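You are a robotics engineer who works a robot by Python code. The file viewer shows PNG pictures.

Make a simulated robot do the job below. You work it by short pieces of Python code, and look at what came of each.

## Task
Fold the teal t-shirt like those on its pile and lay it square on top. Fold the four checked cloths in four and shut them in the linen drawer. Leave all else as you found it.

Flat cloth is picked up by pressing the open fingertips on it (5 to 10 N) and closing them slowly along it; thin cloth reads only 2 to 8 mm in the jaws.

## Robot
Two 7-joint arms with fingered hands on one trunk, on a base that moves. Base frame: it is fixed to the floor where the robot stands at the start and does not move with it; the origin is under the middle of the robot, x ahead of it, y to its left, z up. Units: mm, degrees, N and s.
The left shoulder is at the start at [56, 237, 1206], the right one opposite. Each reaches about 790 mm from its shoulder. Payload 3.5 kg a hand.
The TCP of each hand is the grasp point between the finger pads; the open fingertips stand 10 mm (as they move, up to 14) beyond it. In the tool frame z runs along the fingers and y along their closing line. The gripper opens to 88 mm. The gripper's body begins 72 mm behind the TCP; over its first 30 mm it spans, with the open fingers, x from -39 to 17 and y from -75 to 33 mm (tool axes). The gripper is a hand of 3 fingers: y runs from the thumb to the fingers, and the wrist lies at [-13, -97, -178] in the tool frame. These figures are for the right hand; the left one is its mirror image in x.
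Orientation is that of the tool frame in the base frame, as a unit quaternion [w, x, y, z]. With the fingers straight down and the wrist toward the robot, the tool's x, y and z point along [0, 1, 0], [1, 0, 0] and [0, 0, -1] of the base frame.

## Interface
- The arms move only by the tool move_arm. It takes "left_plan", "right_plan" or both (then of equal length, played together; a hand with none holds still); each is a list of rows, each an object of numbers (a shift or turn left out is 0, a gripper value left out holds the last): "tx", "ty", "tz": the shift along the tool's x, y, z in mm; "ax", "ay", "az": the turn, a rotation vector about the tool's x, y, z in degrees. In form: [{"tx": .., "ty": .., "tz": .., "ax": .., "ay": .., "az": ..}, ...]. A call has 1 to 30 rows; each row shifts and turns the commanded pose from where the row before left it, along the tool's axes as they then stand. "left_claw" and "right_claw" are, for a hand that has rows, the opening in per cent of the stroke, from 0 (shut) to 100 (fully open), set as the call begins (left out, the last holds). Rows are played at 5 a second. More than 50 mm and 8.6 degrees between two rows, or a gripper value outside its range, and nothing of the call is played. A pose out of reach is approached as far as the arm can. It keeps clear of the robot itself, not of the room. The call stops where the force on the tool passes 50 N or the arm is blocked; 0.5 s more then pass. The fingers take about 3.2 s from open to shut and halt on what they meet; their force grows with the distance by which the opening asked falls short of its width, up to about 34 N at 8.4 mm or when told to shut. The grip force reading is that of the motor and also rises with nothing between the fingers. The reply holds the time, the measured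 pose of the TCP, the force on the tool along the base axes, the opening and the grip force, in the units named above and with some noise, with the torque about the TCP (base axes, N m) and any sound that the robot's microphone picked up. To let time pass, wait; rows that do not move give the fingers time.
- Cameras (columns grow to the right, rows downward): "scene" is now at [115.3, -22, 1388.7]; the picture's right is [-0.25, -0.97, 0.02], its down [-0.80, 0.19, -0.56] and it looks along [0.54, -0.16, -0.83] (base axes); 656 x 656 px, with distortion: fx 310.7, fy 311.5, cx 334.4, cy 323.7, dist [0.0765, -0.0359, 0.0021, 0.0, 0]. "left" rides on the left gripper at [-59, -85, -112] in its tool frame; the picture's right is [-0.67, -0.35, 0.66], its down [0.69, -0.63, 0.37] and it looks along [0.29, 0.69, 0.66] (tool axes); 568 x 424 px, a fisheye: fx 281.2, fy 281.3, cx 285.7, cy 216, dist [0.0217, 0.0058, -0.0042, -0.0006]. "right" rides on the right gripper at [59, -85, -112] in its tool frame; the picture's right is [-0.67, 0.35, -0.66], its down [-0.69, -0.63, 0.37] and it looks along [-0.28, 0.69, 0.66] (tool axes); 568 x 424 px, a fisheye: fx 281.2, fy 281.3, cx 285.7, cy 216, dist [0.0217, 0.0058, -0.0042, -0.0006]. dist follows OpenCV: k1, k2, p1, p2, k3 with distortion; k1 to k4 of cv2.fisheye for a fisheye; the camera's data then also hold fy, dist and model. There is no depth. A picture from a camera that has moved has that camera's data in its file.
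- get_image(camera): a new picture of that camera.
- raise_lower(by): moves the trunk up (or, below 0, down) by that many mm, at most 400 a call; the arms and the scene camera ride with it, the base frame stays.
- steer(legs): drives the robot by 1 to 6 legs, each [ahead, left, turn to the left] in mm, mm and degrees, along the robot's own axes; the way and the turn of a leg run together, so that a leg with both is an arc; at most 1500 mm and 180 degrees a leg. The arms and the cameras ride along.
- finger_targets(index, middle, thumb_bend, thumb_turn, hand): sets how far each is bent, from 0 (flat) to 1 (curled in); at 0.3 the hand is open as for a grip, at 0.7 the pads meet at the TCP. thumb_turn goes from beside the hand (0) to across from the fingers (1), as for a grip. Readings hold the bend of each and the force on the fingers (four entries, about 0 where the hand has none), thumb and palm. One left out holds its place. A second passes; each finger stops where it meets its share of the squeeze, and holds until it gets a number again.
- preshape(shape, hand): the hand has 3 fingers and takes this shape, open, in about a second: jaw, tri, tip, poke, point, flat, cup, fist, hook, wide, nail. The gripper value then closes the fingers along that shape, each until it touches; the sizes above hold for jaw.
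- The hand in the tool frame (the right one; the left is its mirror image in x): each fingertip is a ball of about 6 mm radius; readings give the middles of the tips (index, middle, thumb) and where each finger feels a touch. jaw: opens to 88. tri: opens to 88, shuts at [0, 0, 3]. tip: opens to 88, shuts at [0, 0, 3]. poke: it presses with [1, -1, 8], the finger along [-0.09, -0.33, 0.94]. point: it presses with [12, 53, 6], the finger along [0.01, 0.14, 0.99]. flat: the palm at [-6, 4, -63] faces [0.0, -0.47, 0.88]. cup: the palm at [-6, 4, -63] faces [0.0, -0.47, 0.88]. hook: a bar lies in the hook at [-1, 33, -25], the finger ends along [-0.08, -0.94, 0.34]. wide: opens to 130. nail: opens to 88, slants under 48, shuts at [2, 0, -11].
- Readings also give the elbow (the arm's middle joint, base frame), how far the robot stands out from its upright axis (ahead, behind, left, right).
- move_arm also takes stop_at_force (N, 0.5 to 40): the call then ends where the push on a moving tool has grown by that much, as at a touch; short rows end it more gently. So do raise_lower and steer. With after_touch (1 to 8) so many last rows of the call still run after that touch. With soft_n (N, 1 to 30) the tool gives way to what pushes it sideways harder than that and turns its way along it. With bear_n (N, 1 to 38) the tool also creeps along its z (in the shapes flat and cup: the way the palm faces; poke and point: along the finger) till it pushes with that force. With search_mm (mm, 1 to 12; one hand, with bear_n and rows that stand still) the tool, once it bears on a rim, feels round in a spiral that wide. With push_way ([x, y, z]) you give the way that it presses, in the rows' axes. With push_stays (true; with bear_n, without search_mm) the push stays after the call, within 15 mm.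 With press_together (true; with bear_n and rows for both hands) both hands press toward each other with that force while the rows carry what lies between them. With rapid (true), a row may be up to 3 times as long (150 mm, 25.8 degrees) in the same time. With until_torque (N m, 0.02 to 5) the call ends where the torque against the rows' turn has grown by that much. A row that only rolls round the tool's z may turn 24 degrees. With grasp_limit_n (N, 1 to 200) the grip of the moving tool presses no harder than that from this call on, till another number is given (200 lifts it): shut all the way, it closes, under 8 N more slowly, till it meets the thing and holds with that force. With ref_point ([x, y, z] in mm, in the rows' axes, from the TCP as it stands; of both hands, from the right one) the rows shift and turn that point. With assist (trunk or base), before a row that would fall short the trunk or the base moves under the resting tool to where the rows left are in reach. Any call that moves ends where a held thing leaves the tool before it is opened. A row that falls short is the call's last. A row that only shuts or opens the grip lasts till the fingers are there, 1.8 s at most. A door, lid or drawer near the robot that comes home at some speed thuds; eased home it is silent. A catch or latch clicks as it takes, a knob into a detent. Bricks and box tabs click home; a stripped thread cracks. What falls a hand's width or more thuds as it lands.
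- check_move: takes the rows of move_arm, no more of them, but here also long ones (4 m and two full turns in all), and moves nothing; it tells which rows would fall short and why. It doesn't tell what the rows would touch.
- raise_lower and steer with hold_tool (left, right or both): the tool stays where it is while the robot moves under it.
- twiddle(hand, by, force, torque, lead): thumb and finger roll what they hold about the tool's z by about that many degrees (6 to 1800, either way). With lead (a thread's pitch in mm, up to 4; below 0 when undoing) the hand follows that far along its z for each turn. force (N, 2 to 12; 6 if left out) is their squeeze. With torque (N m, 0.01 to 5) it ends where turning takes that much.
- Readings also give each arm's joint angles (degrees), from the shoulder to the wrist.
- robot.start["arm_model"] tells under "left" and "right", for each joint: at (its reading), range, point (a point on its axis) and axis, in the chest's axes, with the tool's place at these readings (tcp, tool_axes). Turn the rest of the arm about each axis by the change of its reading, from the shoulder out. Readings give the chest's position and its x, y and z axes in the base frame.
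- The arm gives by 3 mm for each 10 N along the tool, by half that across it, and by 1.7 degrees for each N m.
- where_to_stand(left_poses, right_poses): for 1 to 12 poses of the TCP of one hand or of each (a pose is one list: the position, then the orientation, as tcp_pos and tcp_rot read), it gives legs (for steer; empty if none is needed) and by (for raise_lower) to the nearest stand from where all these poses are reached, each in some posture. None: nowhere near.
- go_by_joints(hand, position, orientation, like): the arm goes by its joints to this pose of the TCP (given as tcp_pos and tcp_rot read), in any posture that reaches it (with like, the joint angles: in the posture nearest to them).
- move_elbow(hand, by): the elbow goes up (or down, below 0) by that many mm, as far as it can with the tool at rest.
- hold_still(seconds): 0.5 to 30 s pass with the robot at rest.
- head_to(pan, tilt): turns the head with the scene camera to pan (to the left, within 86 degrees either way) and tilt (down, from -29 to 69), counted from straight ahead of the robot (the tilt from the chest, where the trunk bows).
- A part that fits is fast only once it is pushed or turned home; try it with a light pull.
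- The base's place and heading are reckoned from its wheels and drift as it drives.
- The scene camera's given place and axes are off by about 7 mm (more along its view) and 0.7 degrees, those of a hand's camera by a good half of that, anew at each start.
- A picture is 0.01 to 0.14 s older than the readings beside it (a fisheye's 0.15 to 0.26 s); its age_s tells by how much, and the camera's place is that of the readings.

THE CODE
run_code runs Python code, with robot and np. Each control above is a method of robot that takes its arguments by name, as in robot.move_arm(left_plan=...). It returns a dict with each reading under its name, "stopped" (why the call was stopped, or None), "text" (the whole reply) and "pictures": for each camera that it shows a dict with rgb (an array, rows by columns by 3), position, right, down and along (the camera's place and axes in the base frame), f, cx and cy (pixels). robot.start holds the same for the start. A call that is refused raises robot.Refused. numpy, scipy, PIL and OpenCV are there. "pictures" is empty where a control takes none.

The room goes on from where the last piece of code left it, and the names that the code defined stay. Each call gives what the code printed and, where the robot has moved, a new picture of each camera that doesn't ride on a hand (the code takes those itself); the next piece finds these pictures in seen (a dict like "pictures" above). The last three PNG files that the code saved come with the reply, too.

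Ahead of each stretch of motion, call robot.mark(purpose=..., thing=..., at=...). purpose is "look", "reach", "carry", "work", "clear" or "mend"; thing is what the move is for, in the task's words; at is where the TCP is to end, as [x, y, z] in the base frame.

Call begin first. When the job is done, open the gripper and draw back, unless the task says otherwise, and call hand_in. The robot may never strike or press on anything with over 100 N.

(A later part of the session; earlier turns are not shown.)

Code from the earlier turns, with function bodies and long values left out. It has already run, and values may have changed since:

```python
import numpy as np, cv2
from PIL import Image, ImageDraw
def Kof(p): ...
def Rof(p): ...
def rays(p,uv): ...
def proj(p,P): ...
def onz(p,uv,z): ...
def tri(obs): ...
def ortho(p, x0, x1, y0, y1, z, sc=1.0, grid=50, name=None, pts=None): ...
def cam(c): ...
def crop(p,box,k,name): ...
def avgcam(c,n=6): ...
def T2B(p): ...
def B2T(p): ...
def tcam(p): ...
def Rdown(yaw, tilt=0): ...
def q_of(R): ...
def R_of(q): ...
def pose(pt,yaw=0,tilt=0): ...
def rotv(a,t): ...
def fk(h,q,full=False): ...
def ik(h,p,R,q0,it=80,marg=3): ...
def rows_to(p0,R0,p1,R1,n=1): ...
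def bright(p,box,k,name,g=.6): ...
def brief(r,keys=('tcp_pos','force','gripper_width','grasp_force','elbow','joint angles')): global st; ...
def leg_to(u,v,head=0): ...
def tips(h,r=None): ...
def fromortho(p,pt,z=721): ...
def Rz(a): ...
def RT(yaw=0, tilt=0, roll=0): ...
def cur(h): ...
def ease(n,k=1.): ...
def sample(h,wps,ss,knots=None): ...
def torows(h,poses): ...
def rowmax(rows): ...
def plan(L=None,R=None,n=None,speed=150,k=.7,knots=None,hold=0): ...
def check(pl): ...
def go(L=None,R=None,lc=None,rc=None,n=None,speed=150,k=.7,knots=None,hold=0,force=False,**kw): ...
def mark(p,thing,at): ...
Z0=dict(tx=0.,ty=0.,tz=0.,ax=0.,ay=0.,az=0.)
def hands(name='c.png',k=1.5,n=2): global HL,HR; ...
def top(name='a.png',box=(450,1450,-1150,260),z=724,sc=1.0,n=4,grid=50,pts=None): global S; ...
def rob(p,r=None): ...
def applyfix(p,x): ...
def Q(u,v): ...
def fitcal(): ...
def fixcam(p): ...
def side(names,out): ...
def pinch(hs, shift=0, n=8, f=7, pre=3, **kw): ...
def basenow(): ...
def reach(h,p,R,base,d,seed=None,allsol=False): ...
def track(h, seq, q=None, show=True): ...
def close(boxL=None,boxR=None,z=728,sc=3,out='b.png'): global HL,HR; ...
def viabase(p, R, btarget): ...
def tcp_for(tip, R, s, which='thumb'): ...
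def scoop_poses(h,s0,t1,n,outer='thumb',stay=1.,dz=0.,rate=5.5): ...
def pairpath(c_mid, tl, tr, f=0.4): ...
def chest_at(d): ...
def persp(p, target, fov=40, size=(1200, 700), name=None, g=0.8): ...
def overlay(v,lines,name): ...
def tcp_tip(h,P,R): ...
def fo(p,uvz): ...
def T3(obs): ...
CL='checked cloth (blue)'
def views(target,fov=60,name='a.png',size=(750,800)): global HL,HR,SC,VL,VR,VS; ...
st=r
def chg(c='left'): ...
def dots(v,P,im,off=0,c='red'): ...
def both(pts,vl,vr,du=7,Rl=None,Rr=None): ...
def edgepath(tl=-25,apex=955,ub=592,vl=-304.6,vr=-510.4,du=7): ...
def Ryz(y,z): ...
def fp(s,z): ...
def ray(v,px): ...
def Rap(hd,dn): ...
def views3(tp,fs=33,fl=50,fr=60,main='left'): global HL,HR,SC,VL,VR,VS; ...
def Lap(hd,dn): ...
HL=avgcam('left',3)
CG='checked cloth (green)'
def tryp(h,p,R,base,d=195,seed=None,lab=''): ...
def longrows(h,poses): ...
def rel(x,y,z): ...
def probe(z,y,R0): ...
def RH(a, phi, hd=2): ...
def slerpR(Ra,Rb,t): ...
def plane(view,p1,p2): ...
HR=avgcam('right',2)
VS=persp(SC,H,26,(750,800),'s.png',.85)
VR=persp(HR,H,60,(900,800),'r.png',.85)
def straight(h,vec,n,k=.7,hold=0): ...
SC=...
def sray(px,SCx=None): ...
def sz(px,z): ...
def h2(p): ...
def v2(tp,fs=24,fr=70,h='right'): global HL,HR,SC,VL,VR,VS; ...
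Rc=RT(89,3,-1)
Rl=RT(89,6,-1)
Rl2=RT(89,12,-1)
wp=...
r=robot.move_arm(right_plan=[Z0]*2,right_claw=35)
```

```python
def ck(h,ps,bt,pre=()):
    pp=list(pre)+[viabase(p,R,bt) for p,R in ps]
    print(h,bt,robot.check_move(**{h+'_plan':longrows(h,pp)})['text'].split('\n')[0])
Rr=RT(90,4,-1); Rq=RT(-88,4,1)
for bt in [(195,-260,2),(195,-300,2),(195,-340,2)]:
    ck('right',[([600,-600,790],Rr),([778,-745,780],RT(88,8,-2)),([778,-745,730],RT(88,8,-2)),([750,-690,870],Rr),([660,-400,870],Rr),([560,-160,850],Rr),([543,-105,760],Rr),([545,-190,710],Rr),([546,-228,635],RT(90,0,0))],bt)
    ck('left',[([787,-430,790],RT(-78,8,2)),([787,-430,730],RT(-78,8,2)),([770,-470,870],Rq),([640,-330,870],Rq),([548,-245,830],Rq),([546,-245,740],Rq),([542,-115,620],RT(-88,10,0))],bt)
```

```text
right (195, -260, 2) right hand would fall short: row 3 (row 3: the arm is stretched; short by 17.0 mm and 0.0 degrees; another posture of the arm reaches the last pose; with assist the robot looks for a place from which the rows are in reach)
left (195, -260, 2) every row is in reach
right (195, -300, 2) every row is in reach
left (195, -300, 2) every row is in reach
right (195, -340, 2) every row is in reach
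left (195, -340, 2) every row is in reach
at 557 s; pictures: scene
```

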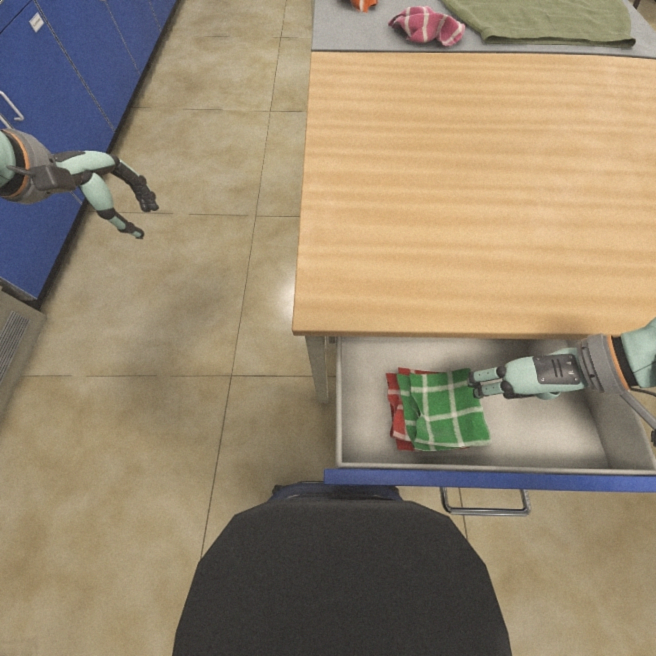

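```python
mark('reach',CL,[787,-435,732])
r=robot.steer(legs=[leg_to(195,-308,2)]); brief(r); print(basenow())
SC=fixcam(avgcam('scene',4))
ortho(tcam(SC),600,930,-830,-360,730,sc=3,grid=25,name='a.png')
ortho(tcam(SC),400,680,-330,200,680,sc=2.5,grid=25,name='b.png')
```

```text
t 560.2 stopped None base [157.4, -321.8, -5.0] chest [232.8, -327.1, 1003.3] pitch 19.5 out [620.0, 260.0, 550.0, 580.0]
  left T [752.9  -6.4 828.6] F [-0.6 -0.6 -0.6] w 36.0 g 0.1 elb [446.  181.5 865. ] q [  44   60   -3  115   93 -103   72] ff [0.0, 0.0, 0.0, 0.1, 0.0, 0.0]
  right T [ 561.1 -503.8  715.8] F [ 1.1 -0.7  0.3] w 30.0 g 0.0 elb [ 343.2 -797.7  841. ] q [ 10  62  -1 134 115 -83 -24] ff [0.1, 0.0, 0.0, 0.1, 0.1, 0.0]
(np.float64(195.96800223826648), np.float64(-299.87754517259674), np.float64(2.0999999999999996))
at 560 s; pictures: scene, a.png, b.png
```

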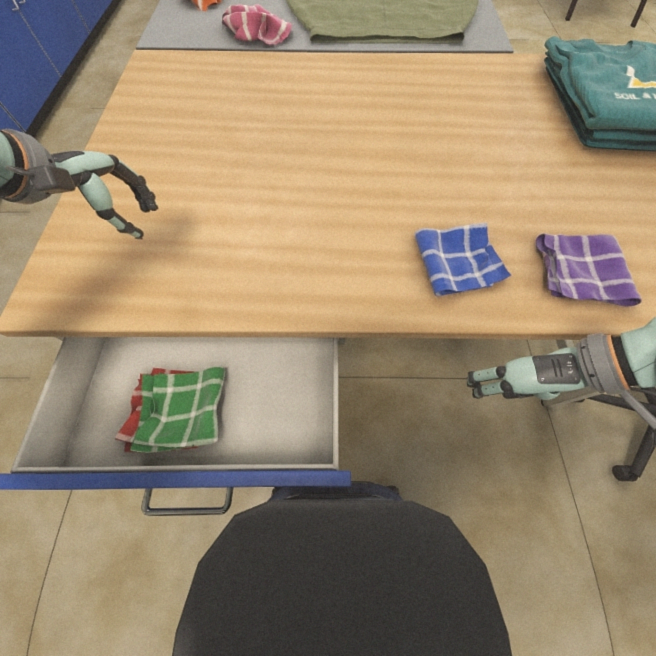

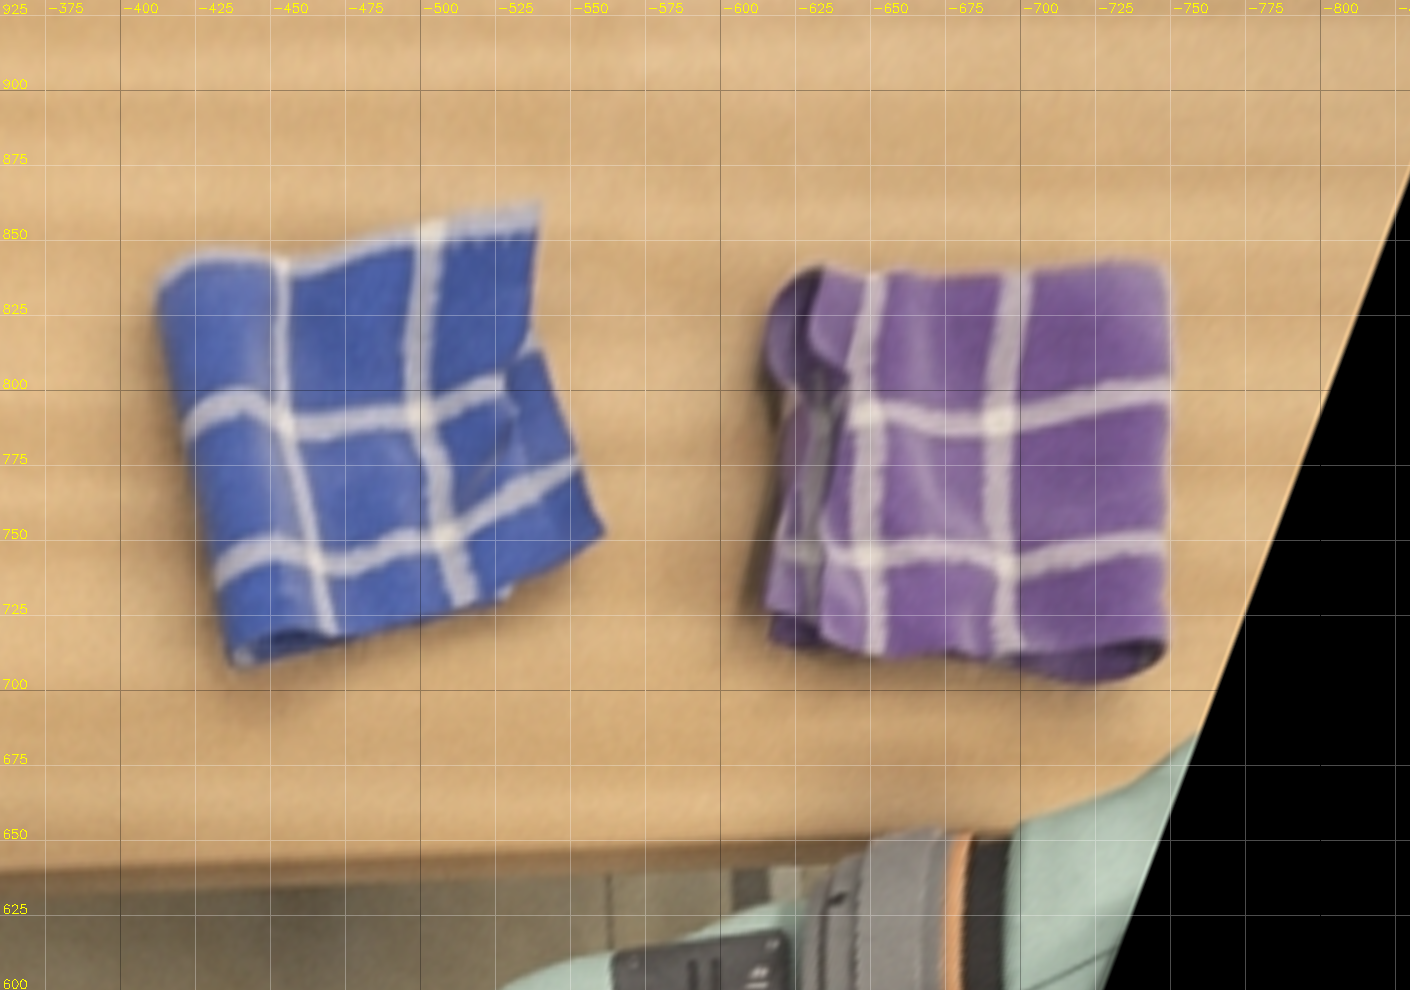

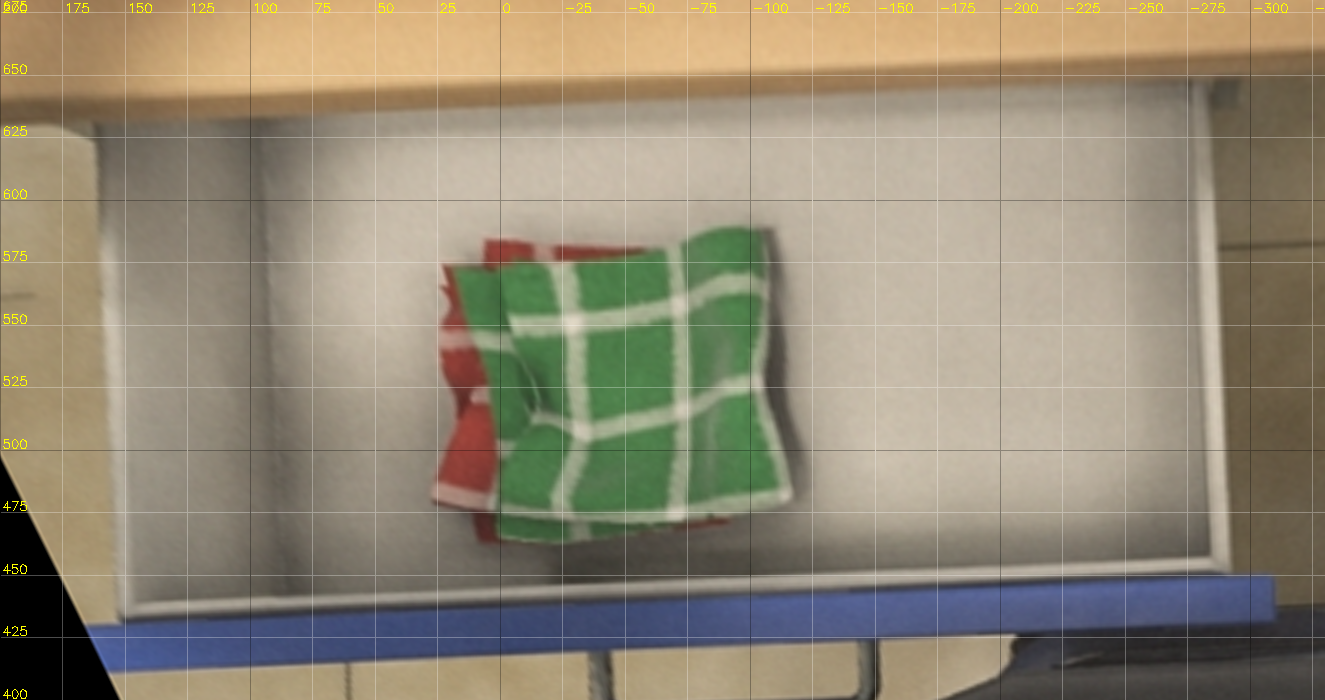

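```python
RgL=RT(-79,3,2); RgR=RT(88,10,-2)
pL,R0L=cur('left'); pR,R0R=cur('right')
wl=[([762,-210,815],slerpR(R0L,RgL,.55)),([770,-432,778],RgL)]
wr=[([585,-570,765],slerpR(R0R,RgR,.3)),([680,-670,792],slerpR(R0R,RgR,.7)),([768,-737,778],RgR)]
mark('reach','blue and purple checked cloths',[770,-434,732])
go(L=wl,R=wr,speed=150,lc=34,rc=28)
close((680,880,-570,-370),(670,870,-790,-590),z=735,sc=3.7)
SC=fixcam(avgcam('scene',3)); VS=persp(SC,[770,-590,735],42,(1500,800),'a.png',.85)
VL=persp(HL,[770,-440,735],70,(750,800),'l.png',.85); VR=persp(HR,[770,-730,735],70,(750,800),'r.png',.85); side(['l.png','r.png'],'c.png')
```

```text
t 564.3 stopped None base [157.4, -321.8, -5.0] chest [233.7, -330.9, 1003.2] pitch 19.6 out [610.0, 260.0, 300.0, 640.0]
  left T [ 770.4 -432.8  777.7] F [-0.5 -0.7  0.4] w 30.2 g 0.0 elb [594.7 -98.2 876. ] q [ 84  11 -41  73  86 -84   5] ff [0.0, 0.0, 0.0, 0.0, 0.0, 0.1]
  right T [ 768.9 -739.   777. ] F [ 1.  -0.4  2.5] w 26.6 g 0.1 elb [ 492.1 -779.2  920. ] q [  53   69  -12   54  156 -124  -50] ff [0.1, 0.0, 0.1, 0.0, 0.0, 0.0]
  >> left joints allow a turn about the tool's z of: [40.0, -100.0]
  >> right joints allow a turn about the tool's z of: [180.0, -10.0]
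at 564 s; pictures: scene, b.png, a.png, c.png
```

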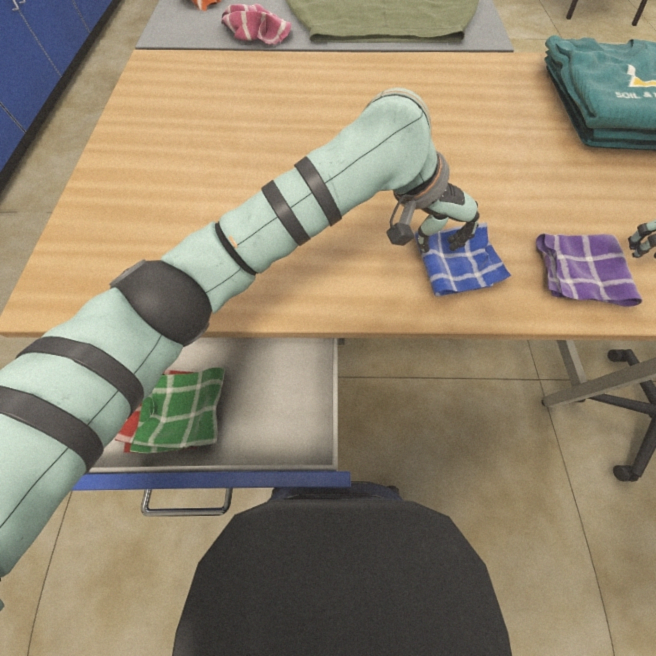

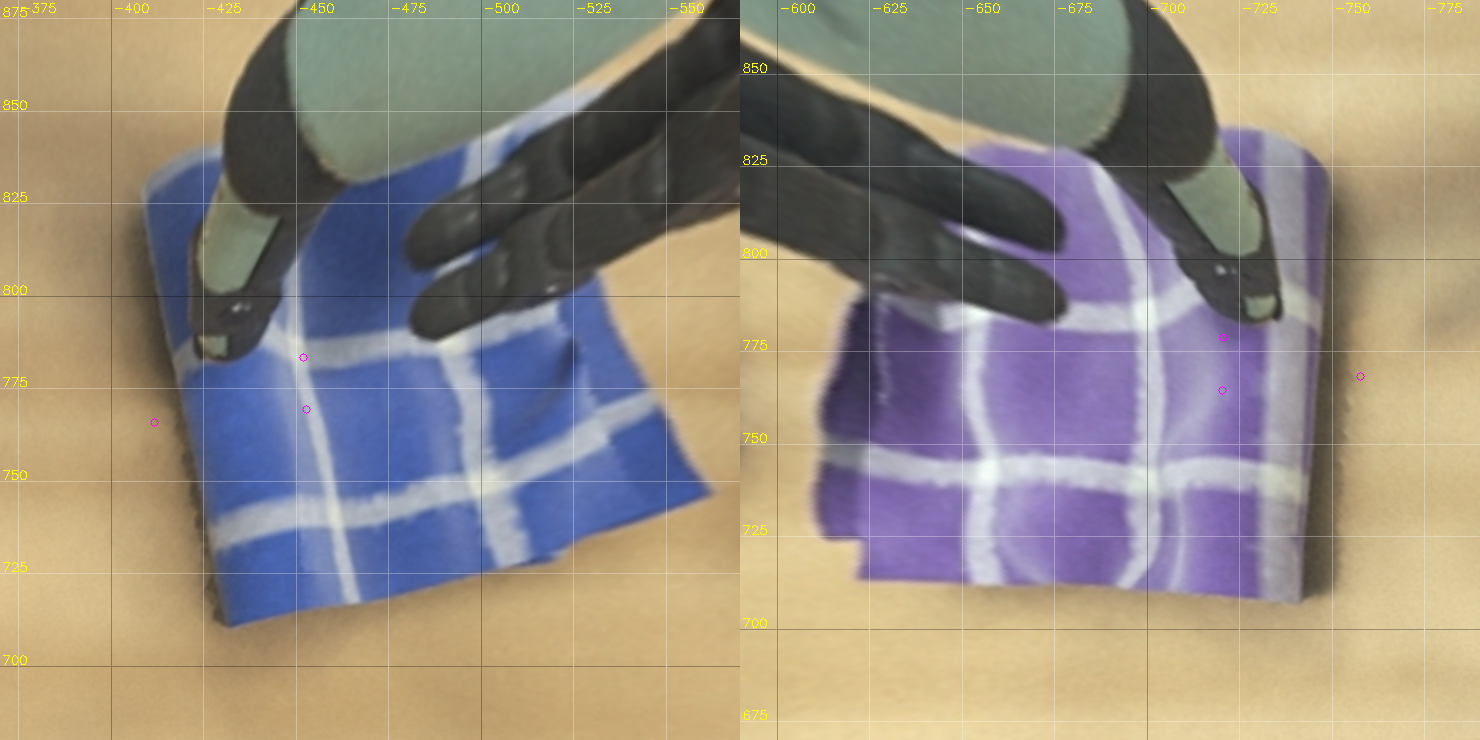

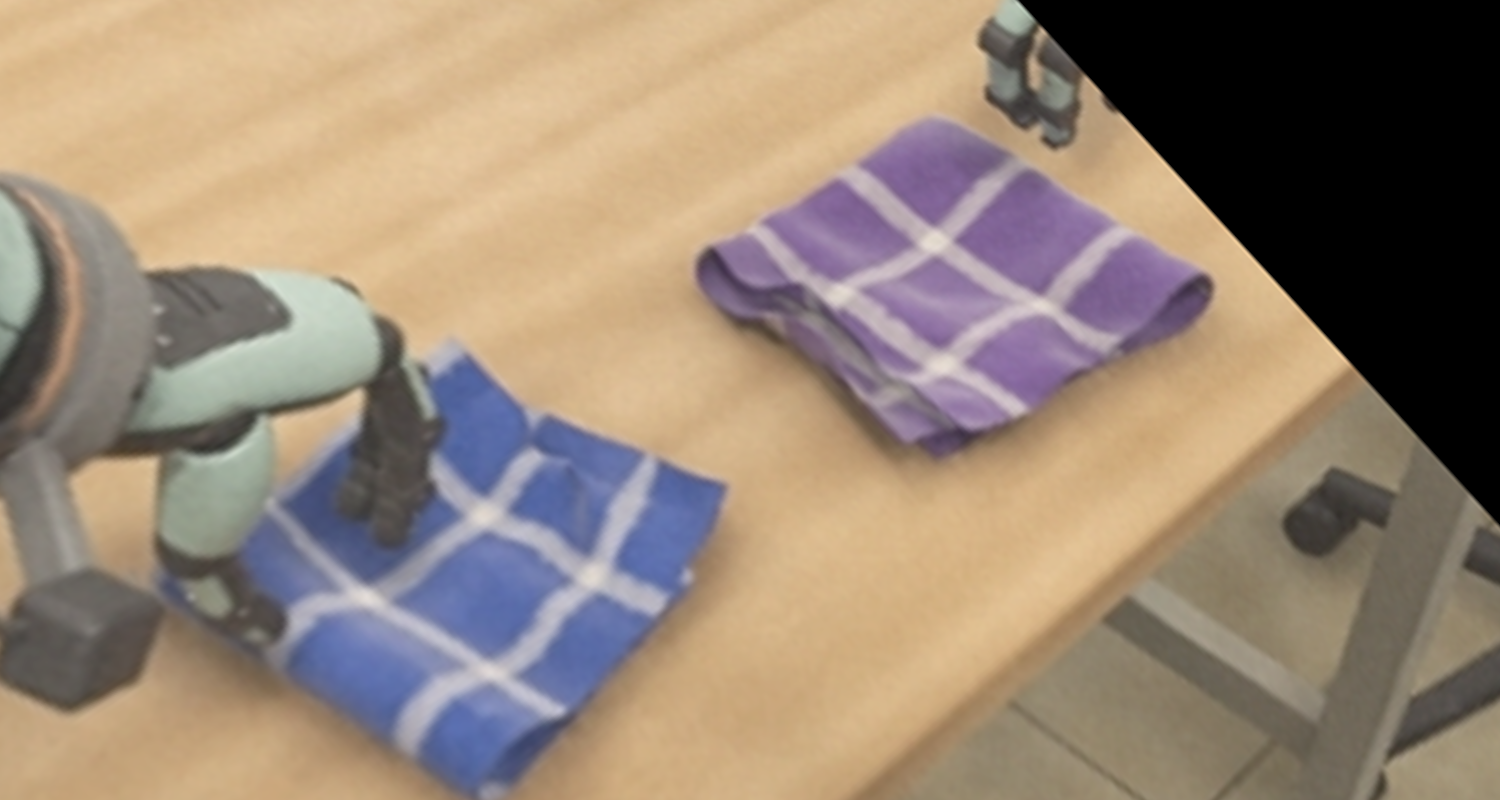

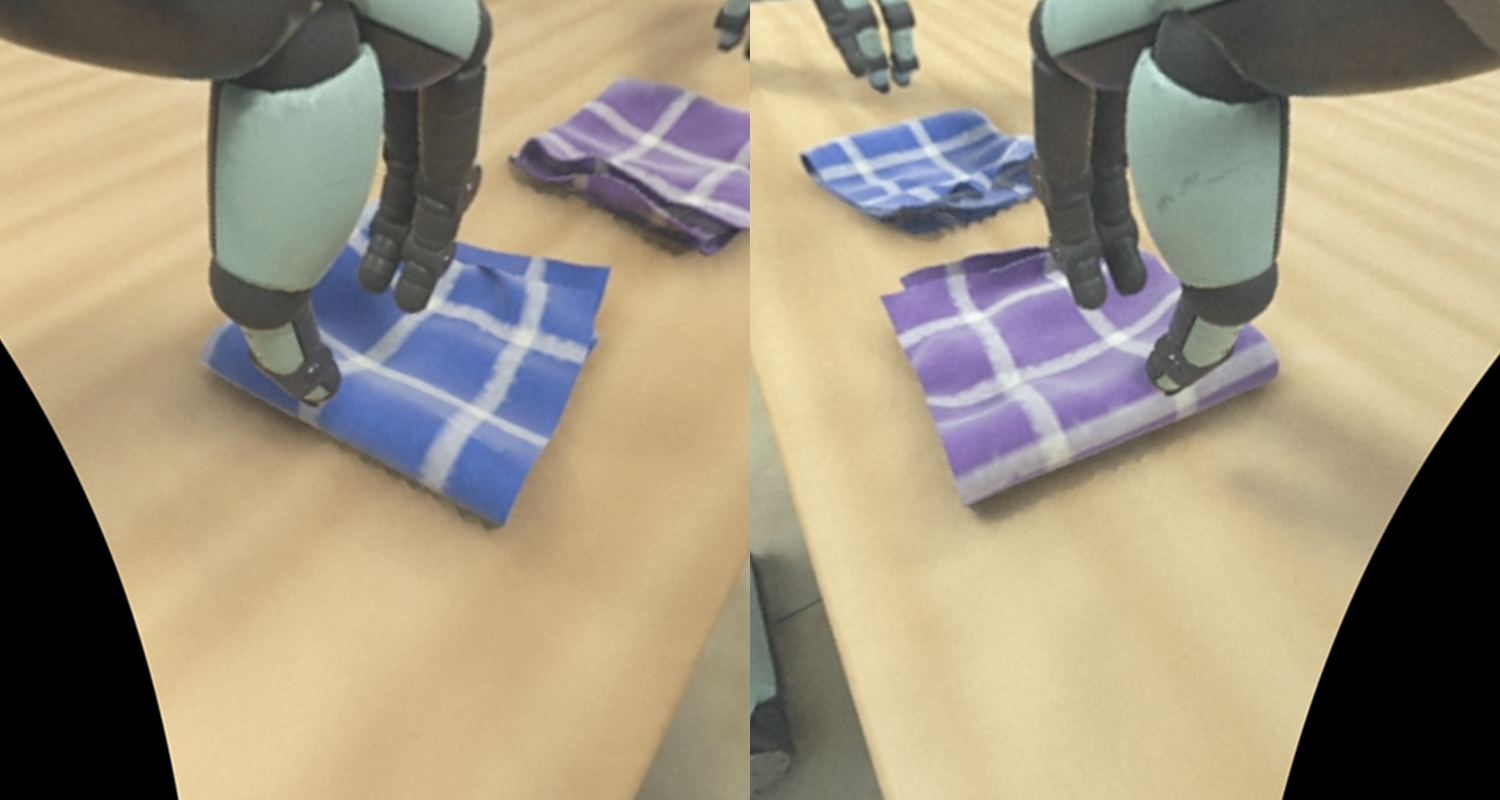

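```python
go(L=[([770,-429,752],RgL),([770,-429.5,734.5],RgL)],R=[([768,-742,752],RgR),([768,-741,736],RgR)],n=5)
mark('work','blue and purple checked cloths',[770,-430,731])
pinch(['left','right'],shift=dict(left=0,right=2),n=7,f=7,pre=3,grasp_limit_n=9)
print(st['left_fingertips'],st['right_fingertips'])
pL=cur('left')[0]; pR=cur('right')[0]
mark('carry',CL,[544,-135,621])
go(L=[(pL+[2,-10,55],RgL)],R=[(pR+[0,10,55],RgR)],n=5)
HL=avgcam('left',2); HR=avgcam('right',2)
SC=fixcam(avgcam('scene',3)); VS=persp(SC,[770,-590,745],42,(1500,800),'a.png',.85)
VL=persp(HL,[770,-450,755],70,(750,800),'l.png',.85); VR=persp(HR,[770,-720,755],70,(750,800),'r.png',.85); side(['l.png','r.png'],'c.png')
```

```text
t 566.3 stopped None base [157.4, -321.8, -5.0] chest [233.7, -330.9, 1003.2] pitch 19.6 out [610.0, 260.0, 300.0, 640.0]
  left T [ 770.1 -429.3  734.5] F [-1.   0.3 -0.3] w 30.2 g 0.0 elb [583.4 -96.6 854. ] q [ 79  10 -42  71  83 -79   0] ff [0.1, 0.1, 0.0, 0.0, 0.1, 0.0]
  right T [ 767.3 -740.4  736.8] F [1.1 0.4 0.9] w 26.6 g 0.0 elb [ 492.2 -772.1  901. ] q [  51   66  -11   52  151 -122  -55] ff [0.0, 0.1, 0.0, 0.0, 0.1, 0.1]
  >> left joints allow a turn about the tool's z of: [40.0, -100.0]
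  >> right joints allow a turn about the tool's z of: [180.0, -30.0]
t 567.4 stopped None base [157.4, -321.8, -5.0] chest [232.5, -330.1, 1003.5] pitch 19.5 out [610.0, 260.0, 300.0, 640.0]
  left T [ 770.  -430.1  731.1] F [0.2 1.  5.2] w 32.4 g 0.1 elb [582.5 -97.7 853. ] q [ 79   9 -43  70  82 -79  -1] ff [0.1, 0.1, 0.0, 0.0, 4.0, 0.1]
  right T [ 766.9 -739.7  732.9] F [ 0.9 -0.8  5.1] w 26.4 g 0.0 elb [ 493.1 -771.   899. ] q [  51   65  -11   51  150 -122  -56] ff [0.1, 0.0, 0.1, 0.0, 4.1, 0.1]
  >> left_mean force: [-0.04, 0.99, 3.65]
  >> left_touch: [-, -, [-3.3, -23.9, 9.9]]
  >> right_mean force: [1.12, -0.4, 1.99]
  >> right_touch: [-, -, [2.6, -20.5, 9.8]]
  >> left joints allow a turn about the tool's z of: [40.0, -100.0]
  >> right joints allow a turn about the tool's z of: [180.0, -30.0]
t 570.8 stopped None base [157.4, -321.8, -5.0] chest [231.8, -330.2, 1003.5] pitch 19.4 out [610.0, 260.0, 300.0, 640.0]
  left T [ 769.8 -430.4  732. ] F [-1.6 -2.6  7. ] w 2.9 g 9.0 elb [582.7 -98.7 854. ] q [ 79   9 -42  70  83 -79  -1] ff [0.0, 0.1, 0.1, 0.0, 0.0, 0.0]
  right T [ 766.6 -737.4  732.1] F [ 0.8 -2.1  6.8] w 0.0 g 8.9 elb [ 493.1 -771.   898. ] q [  50   65  -11   52  150 -121  -56] ff [0.0, 0.0, 0.1, 0.1, 2.0, 0.0]
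  >> right_touch: [-, -, [2.7, -11.5, 10.1]]
  >> left joints allow a turn about the tool's z of: [40.0, -100.0]
  >> right joints allow a turn about the tool's z of: [180.0, -30.0]
[[-4.0, 5.8, 3.3], [9.5, 7.5, 2.9], [0.2, -8.0, 1.7]] [[4.8, 3.9, 4.0], [-8.6, 3.3, 2.8], [0.4, -7.9, 2.9]]
t 572.2 stopped None base [157.4, -321.8, -5.0] chest [233.7, -330.9, 1003.2] pitch 19.6 out [610.0, 260.0, 300.0, 630.0]
  left T [ 771.9 -440.4  783.3] F [-0.9  0.8 -1.4] w 2.9 g 8.7 elb [ 595.7 -106.2  883. ] q [ 85  10 -41  70  87 -84   4] ff [0.0, 0.0, 0.0, 0.0, 0.1, 0.0]
  right T [ 767.  -727.1  784.7] F [-0.6  0.5 -0.9] w 0.0 g 9.7 elb [ 488.4 -781.6  920. ] q [  52   70  -11   58  156 -123  -48] ff [0.0, 0.0, 0.0, 0.0, 0.0, 0.0]
  >> left joints allow a turn about the tool's z of: [40.0, -100.0]
  >> right joints allow a turn about the tool's z of: [180.0, -10.0]
at 572 s; pictures: scene, a.png, c.png
```

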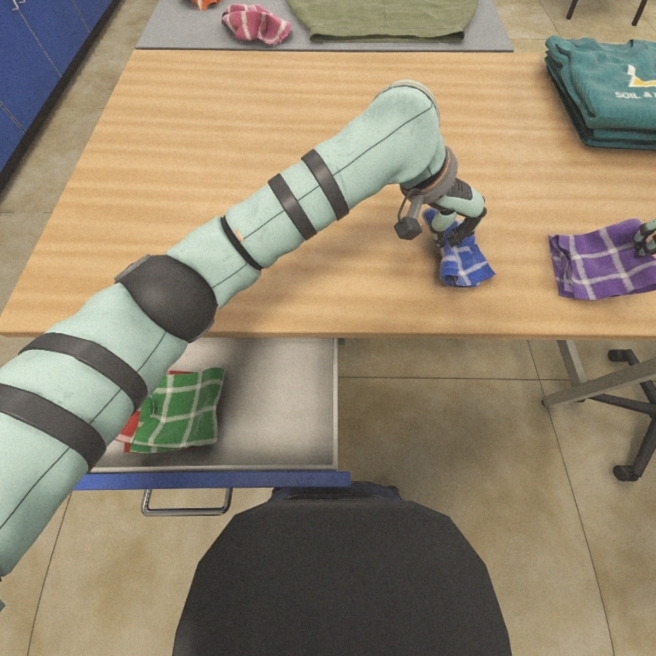

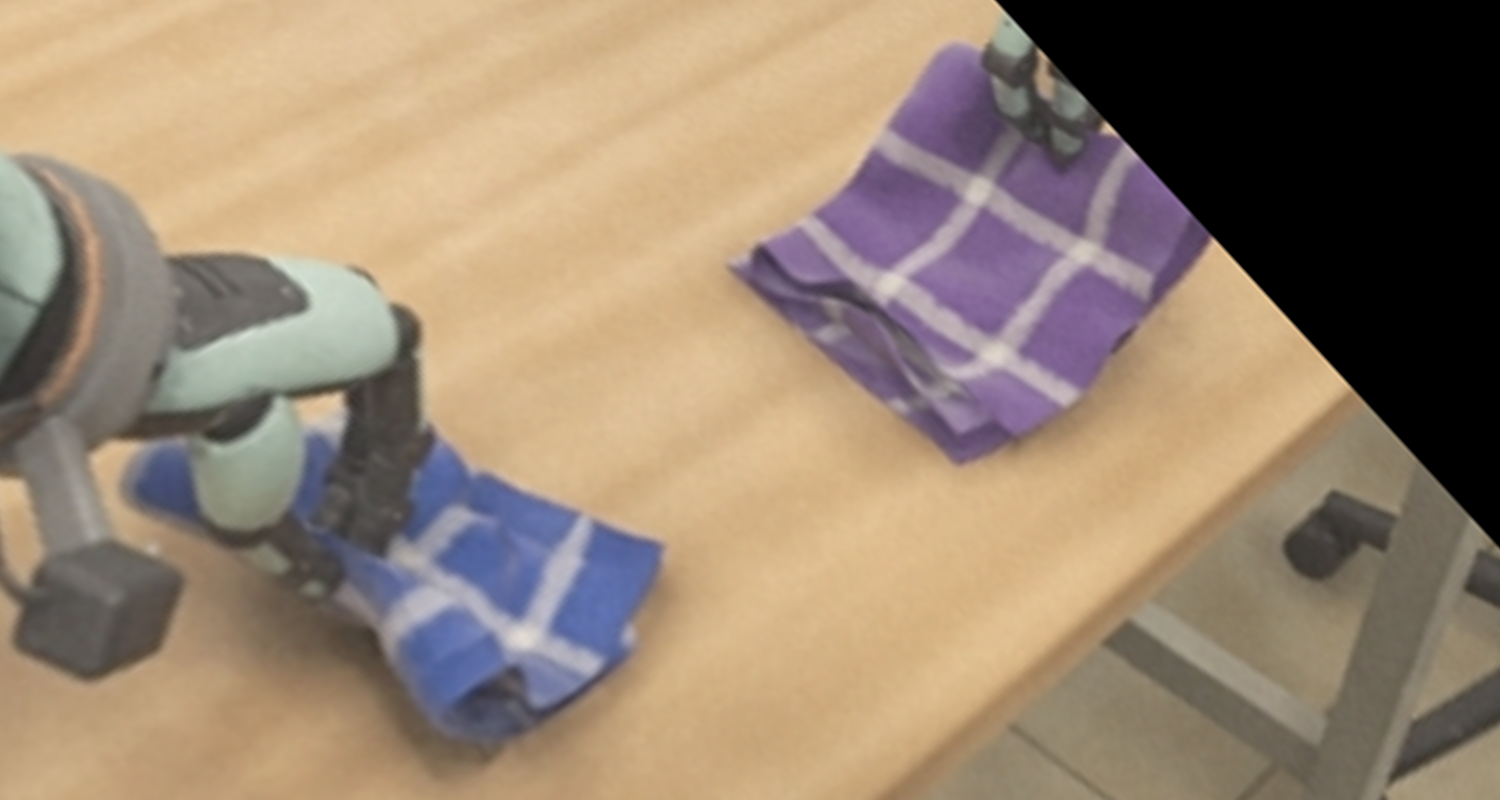

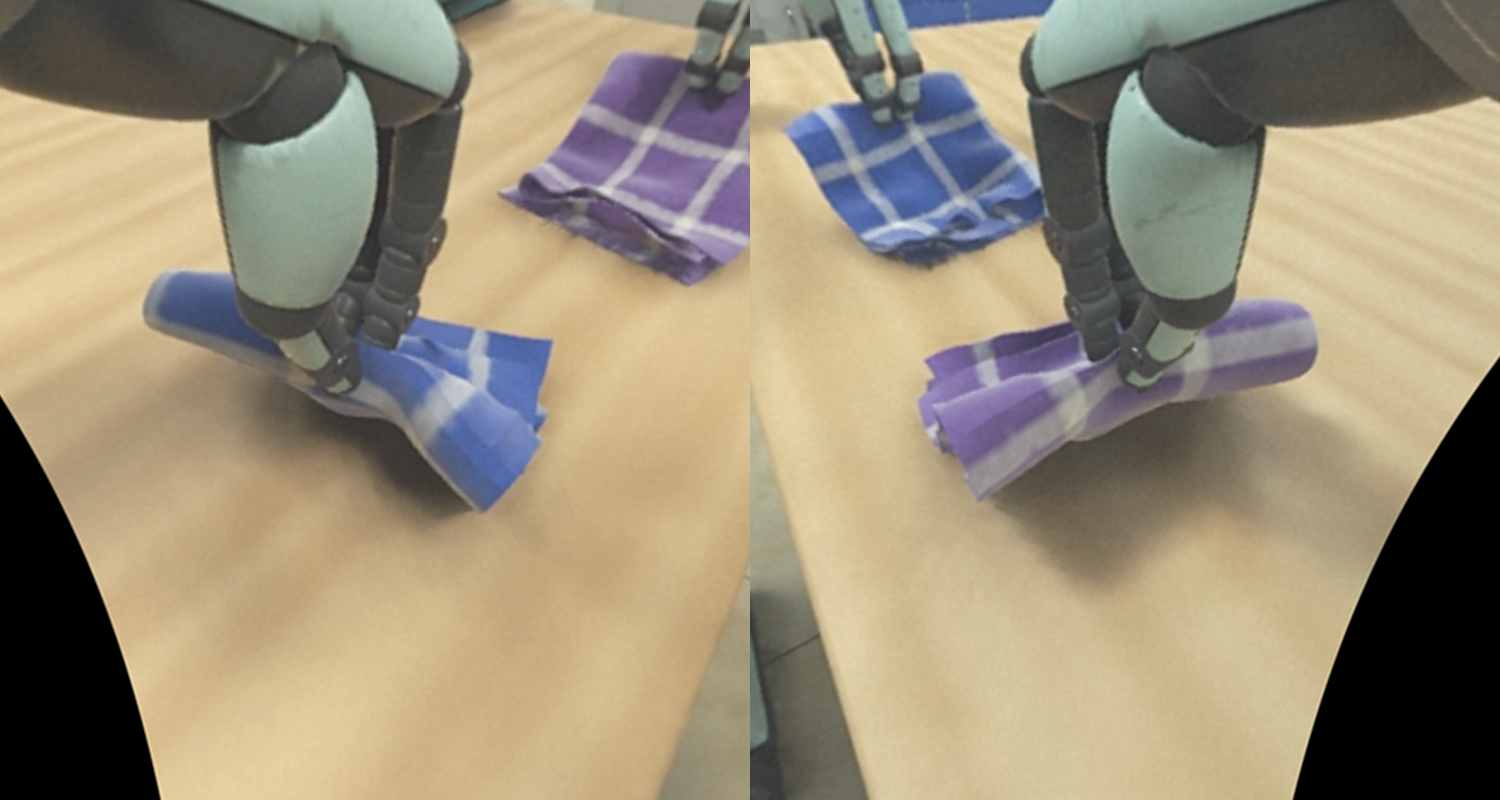

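```python
RcL=RT(-88,3,1)
wl=[([771,-462,835],RgL),([735,-455,872],slerpR(RgL,RcL,.3)),([620,-310,872],RcL),([552,-238,835],RcL),([546,-234,790],RcL)]
go(L=wl,speed=120,hold=1)
v2([546,-238,720],36,80,'left')
```

```text
t 576.4 stopped None base [157.4, -321.8, -5.0] chest [233.4, -329.8, 1003.0] pitch 19.6 out [610.0, 260.0, 490.0, 630.0]
  left T [ 546.1 -233.2  789.7] F [ 1.5 -0.6 -0.7] w 2.9 g 9.2 elb [497.2 126.4 837. ] q [ 55  49 -34 143 102 -94  25] ff [0.0, 0.0, 0.0, 0.1, 0.1, 0.0]
  right T [ 767.3 -726.9  783.8] F [-0.6  0.5 -0.7] w 0.0 g 8.9 elb [ 489.2 -780.5  920. ] q [  52   70  -12   58  156 -123  -48] ff [0.0, 0.0, 0.1, 0.0, 0.1, 0.0]
  >> left joints allow a turn about the tool's z of: [240.0, 0.0]
at 577 s; pictures: scene, a.png
```

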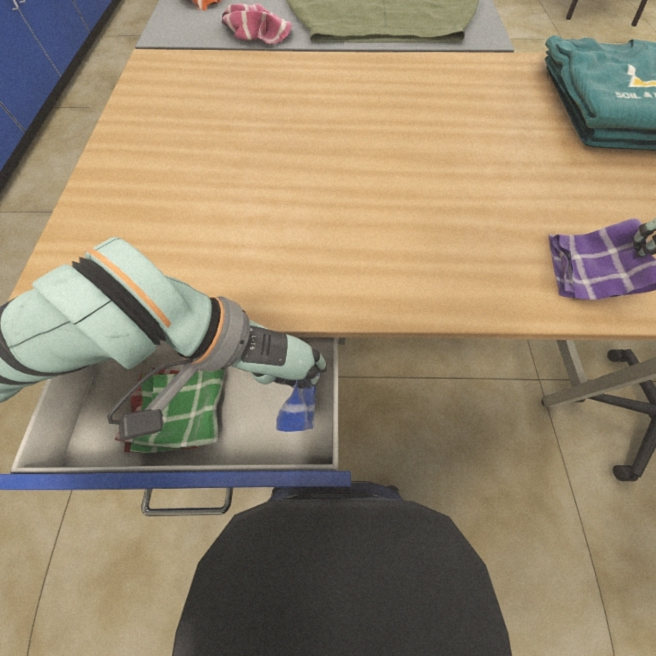

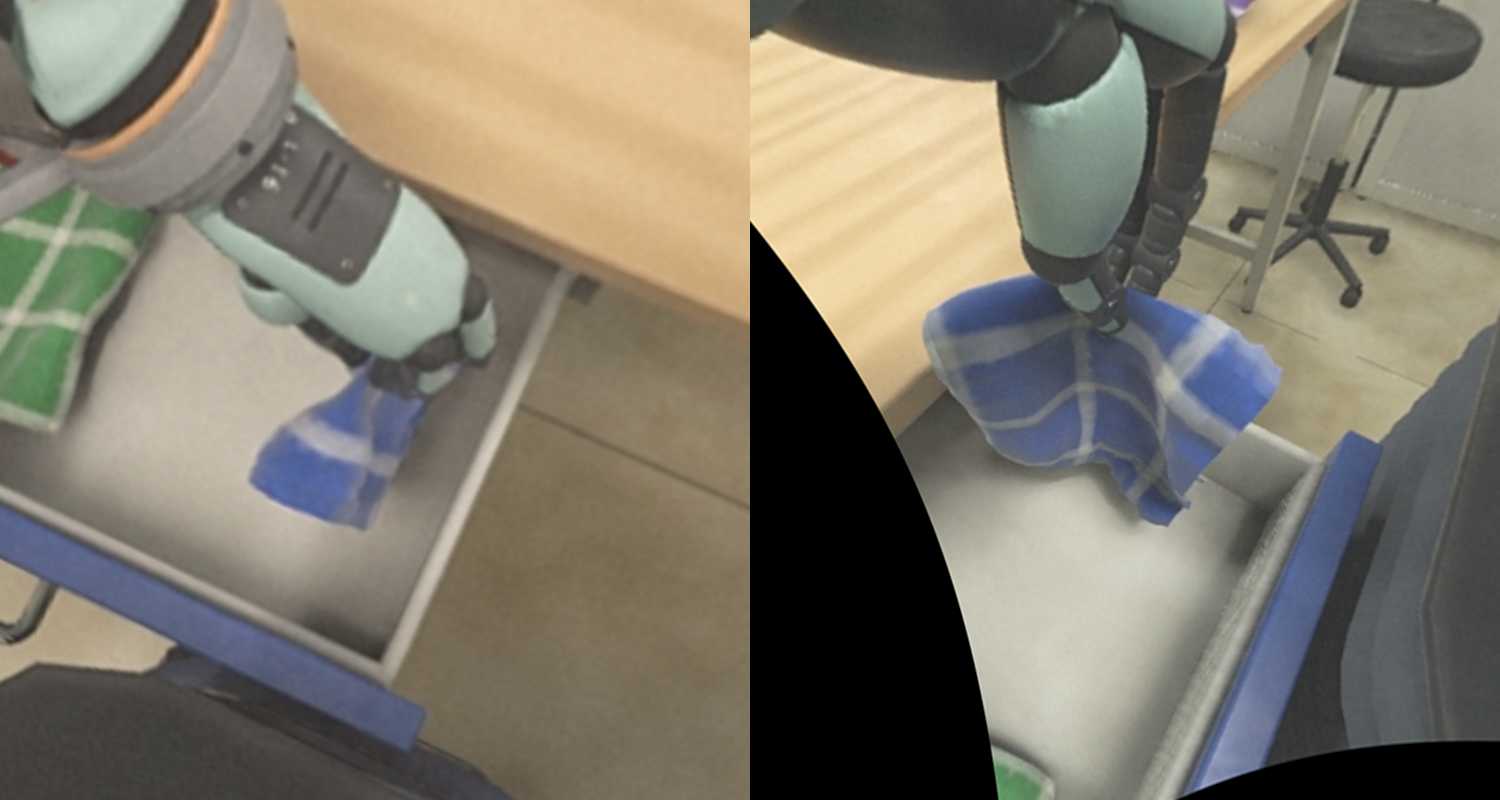

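```python
for px in [(1168,525),(1200,482),(1140,518),(1100,462),(1010,462),(935,320),(1280,372),(1250,425)]:
    o,d=ray(VL,(px[0]-750,px[1])); print(px,[np.round(o+d*(z-o[2])/d[2]) for z in (650,670,690,775)])
Image.fromarray(HL['rgb']).resize((1420,1060),Image.LANCZOS).save('b.png')
HR=avgcam('right',3); persp(HR,[546,-235,730],30,(900,800),'c.png',.85)
```

```text
(1168, 525) [array([ 505., -221.,  650.]), array([ 503., -215.,  670.]), array([ 501., -209.,  690.]), array([ 493., -183.,  775.])]
(1200, 482) [array([ 503., -253.,  650.]), array([ 501., -244.,  670.]), array([ 500., -236.,  690.]), array([ 492., -199.,  775.])]
(1140, 518) [array([ 520., -215.,  650.]), array([ 517., -210.,  670.]), array([ 514., -204.,  690.]), array([ 500., -180.,  775.])]
(1100, 462) [array([ 559., -230.,  650.]), array([ 552., -223.,  670.]), array([ 546., -216.,  690.]), array([ 519., -187.,  775.])]
(1010, 462) [array([ 603., -199.,  650.]), array([ 593., -195.,  670.]), array([ 583., -190.,  690.]), array([ 541., -172.,  775.])]
(935, 320) [array([ 727., -251.,  650.]), array([ 707., -243.,  670.]), array([ 687., -234.,  690.]), array([ 602., -198.,  775.])]
(1280, 372) [array([ 498., -354.,  650.]), array([ 497., -337.,  670.]), array([ 496., -320.,  690.]), array([ 490., -248.,  775.])]
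(1250, 425) [array([ 496., -305.,  650.]), array([ 495., -292.,  670.]), array([ 494., -279.,  690.]), array([ 489., -224.,  775.])]
at 577 s; pictures: b.png, c.png
```

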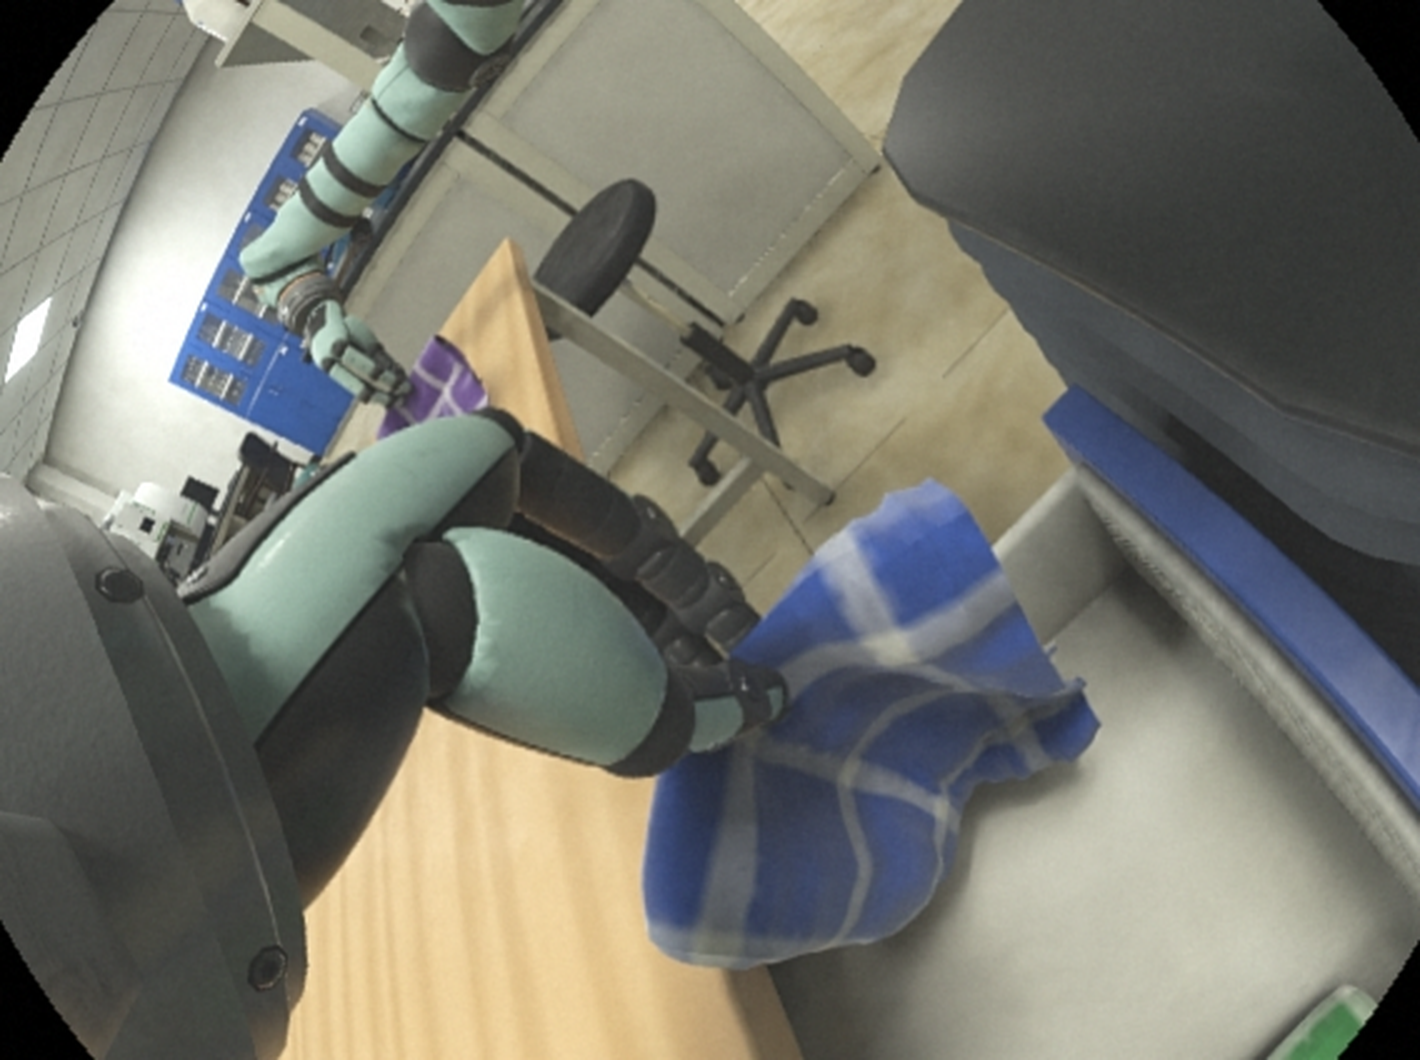

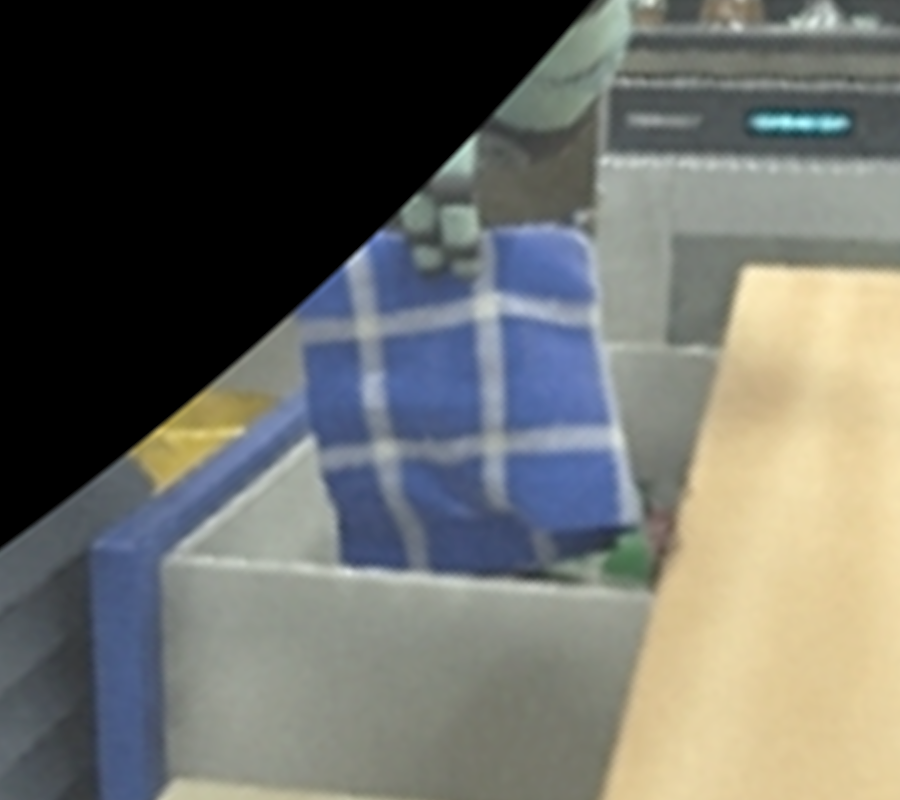

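```python
RlL=RT(-88,7,1); RlL2=RT(-88,6,1)
mark('carry',CL,[544,-124,621])
wl=[([547,-252,760],RlL),([547,-257,730],RlL),([546,-228,718],RlL),([546,-190,708],RlL),([545,-155,682],RlL),([544,-133,650],RlL),([544,-124,621],RlL2)]
go(L=wl,speed=75)
v2([546,-180,615],24,75,'left')
```

```text
t 580.8 stopped None base [157.4, -321.8, -5.0] chest [232.6, -329.4, 1003.4] pitch 19.5 out [610.0, 260.0, 540.0, 630.0]
  left T [ 543.2 -124.4  621.4] F [ 0.2  0.4 -0.8] w 2.9 g 9.4 elb [319.7 167.8 787.9] q [ 15  51 -21 126  97 -77 -31] ff [0.1, 0.0, 0.0, 0.0, 0.1, 0.1]
  right T [ 767.3 -726.3  783.9] F [-0.1  0.9 -0.1] w 0.0 g 9.4 elb [ 490.2 -780.4  920. ] q [  52   70  -12   58  156 -123  -48] ff [0.1, 0.0, 0.1, 0.0, 0.0, 0.0]
  >> left joints allow a turn about the tool's z of: [220.0, -110.0]
at 581 s; pictures: scene, a.png
```

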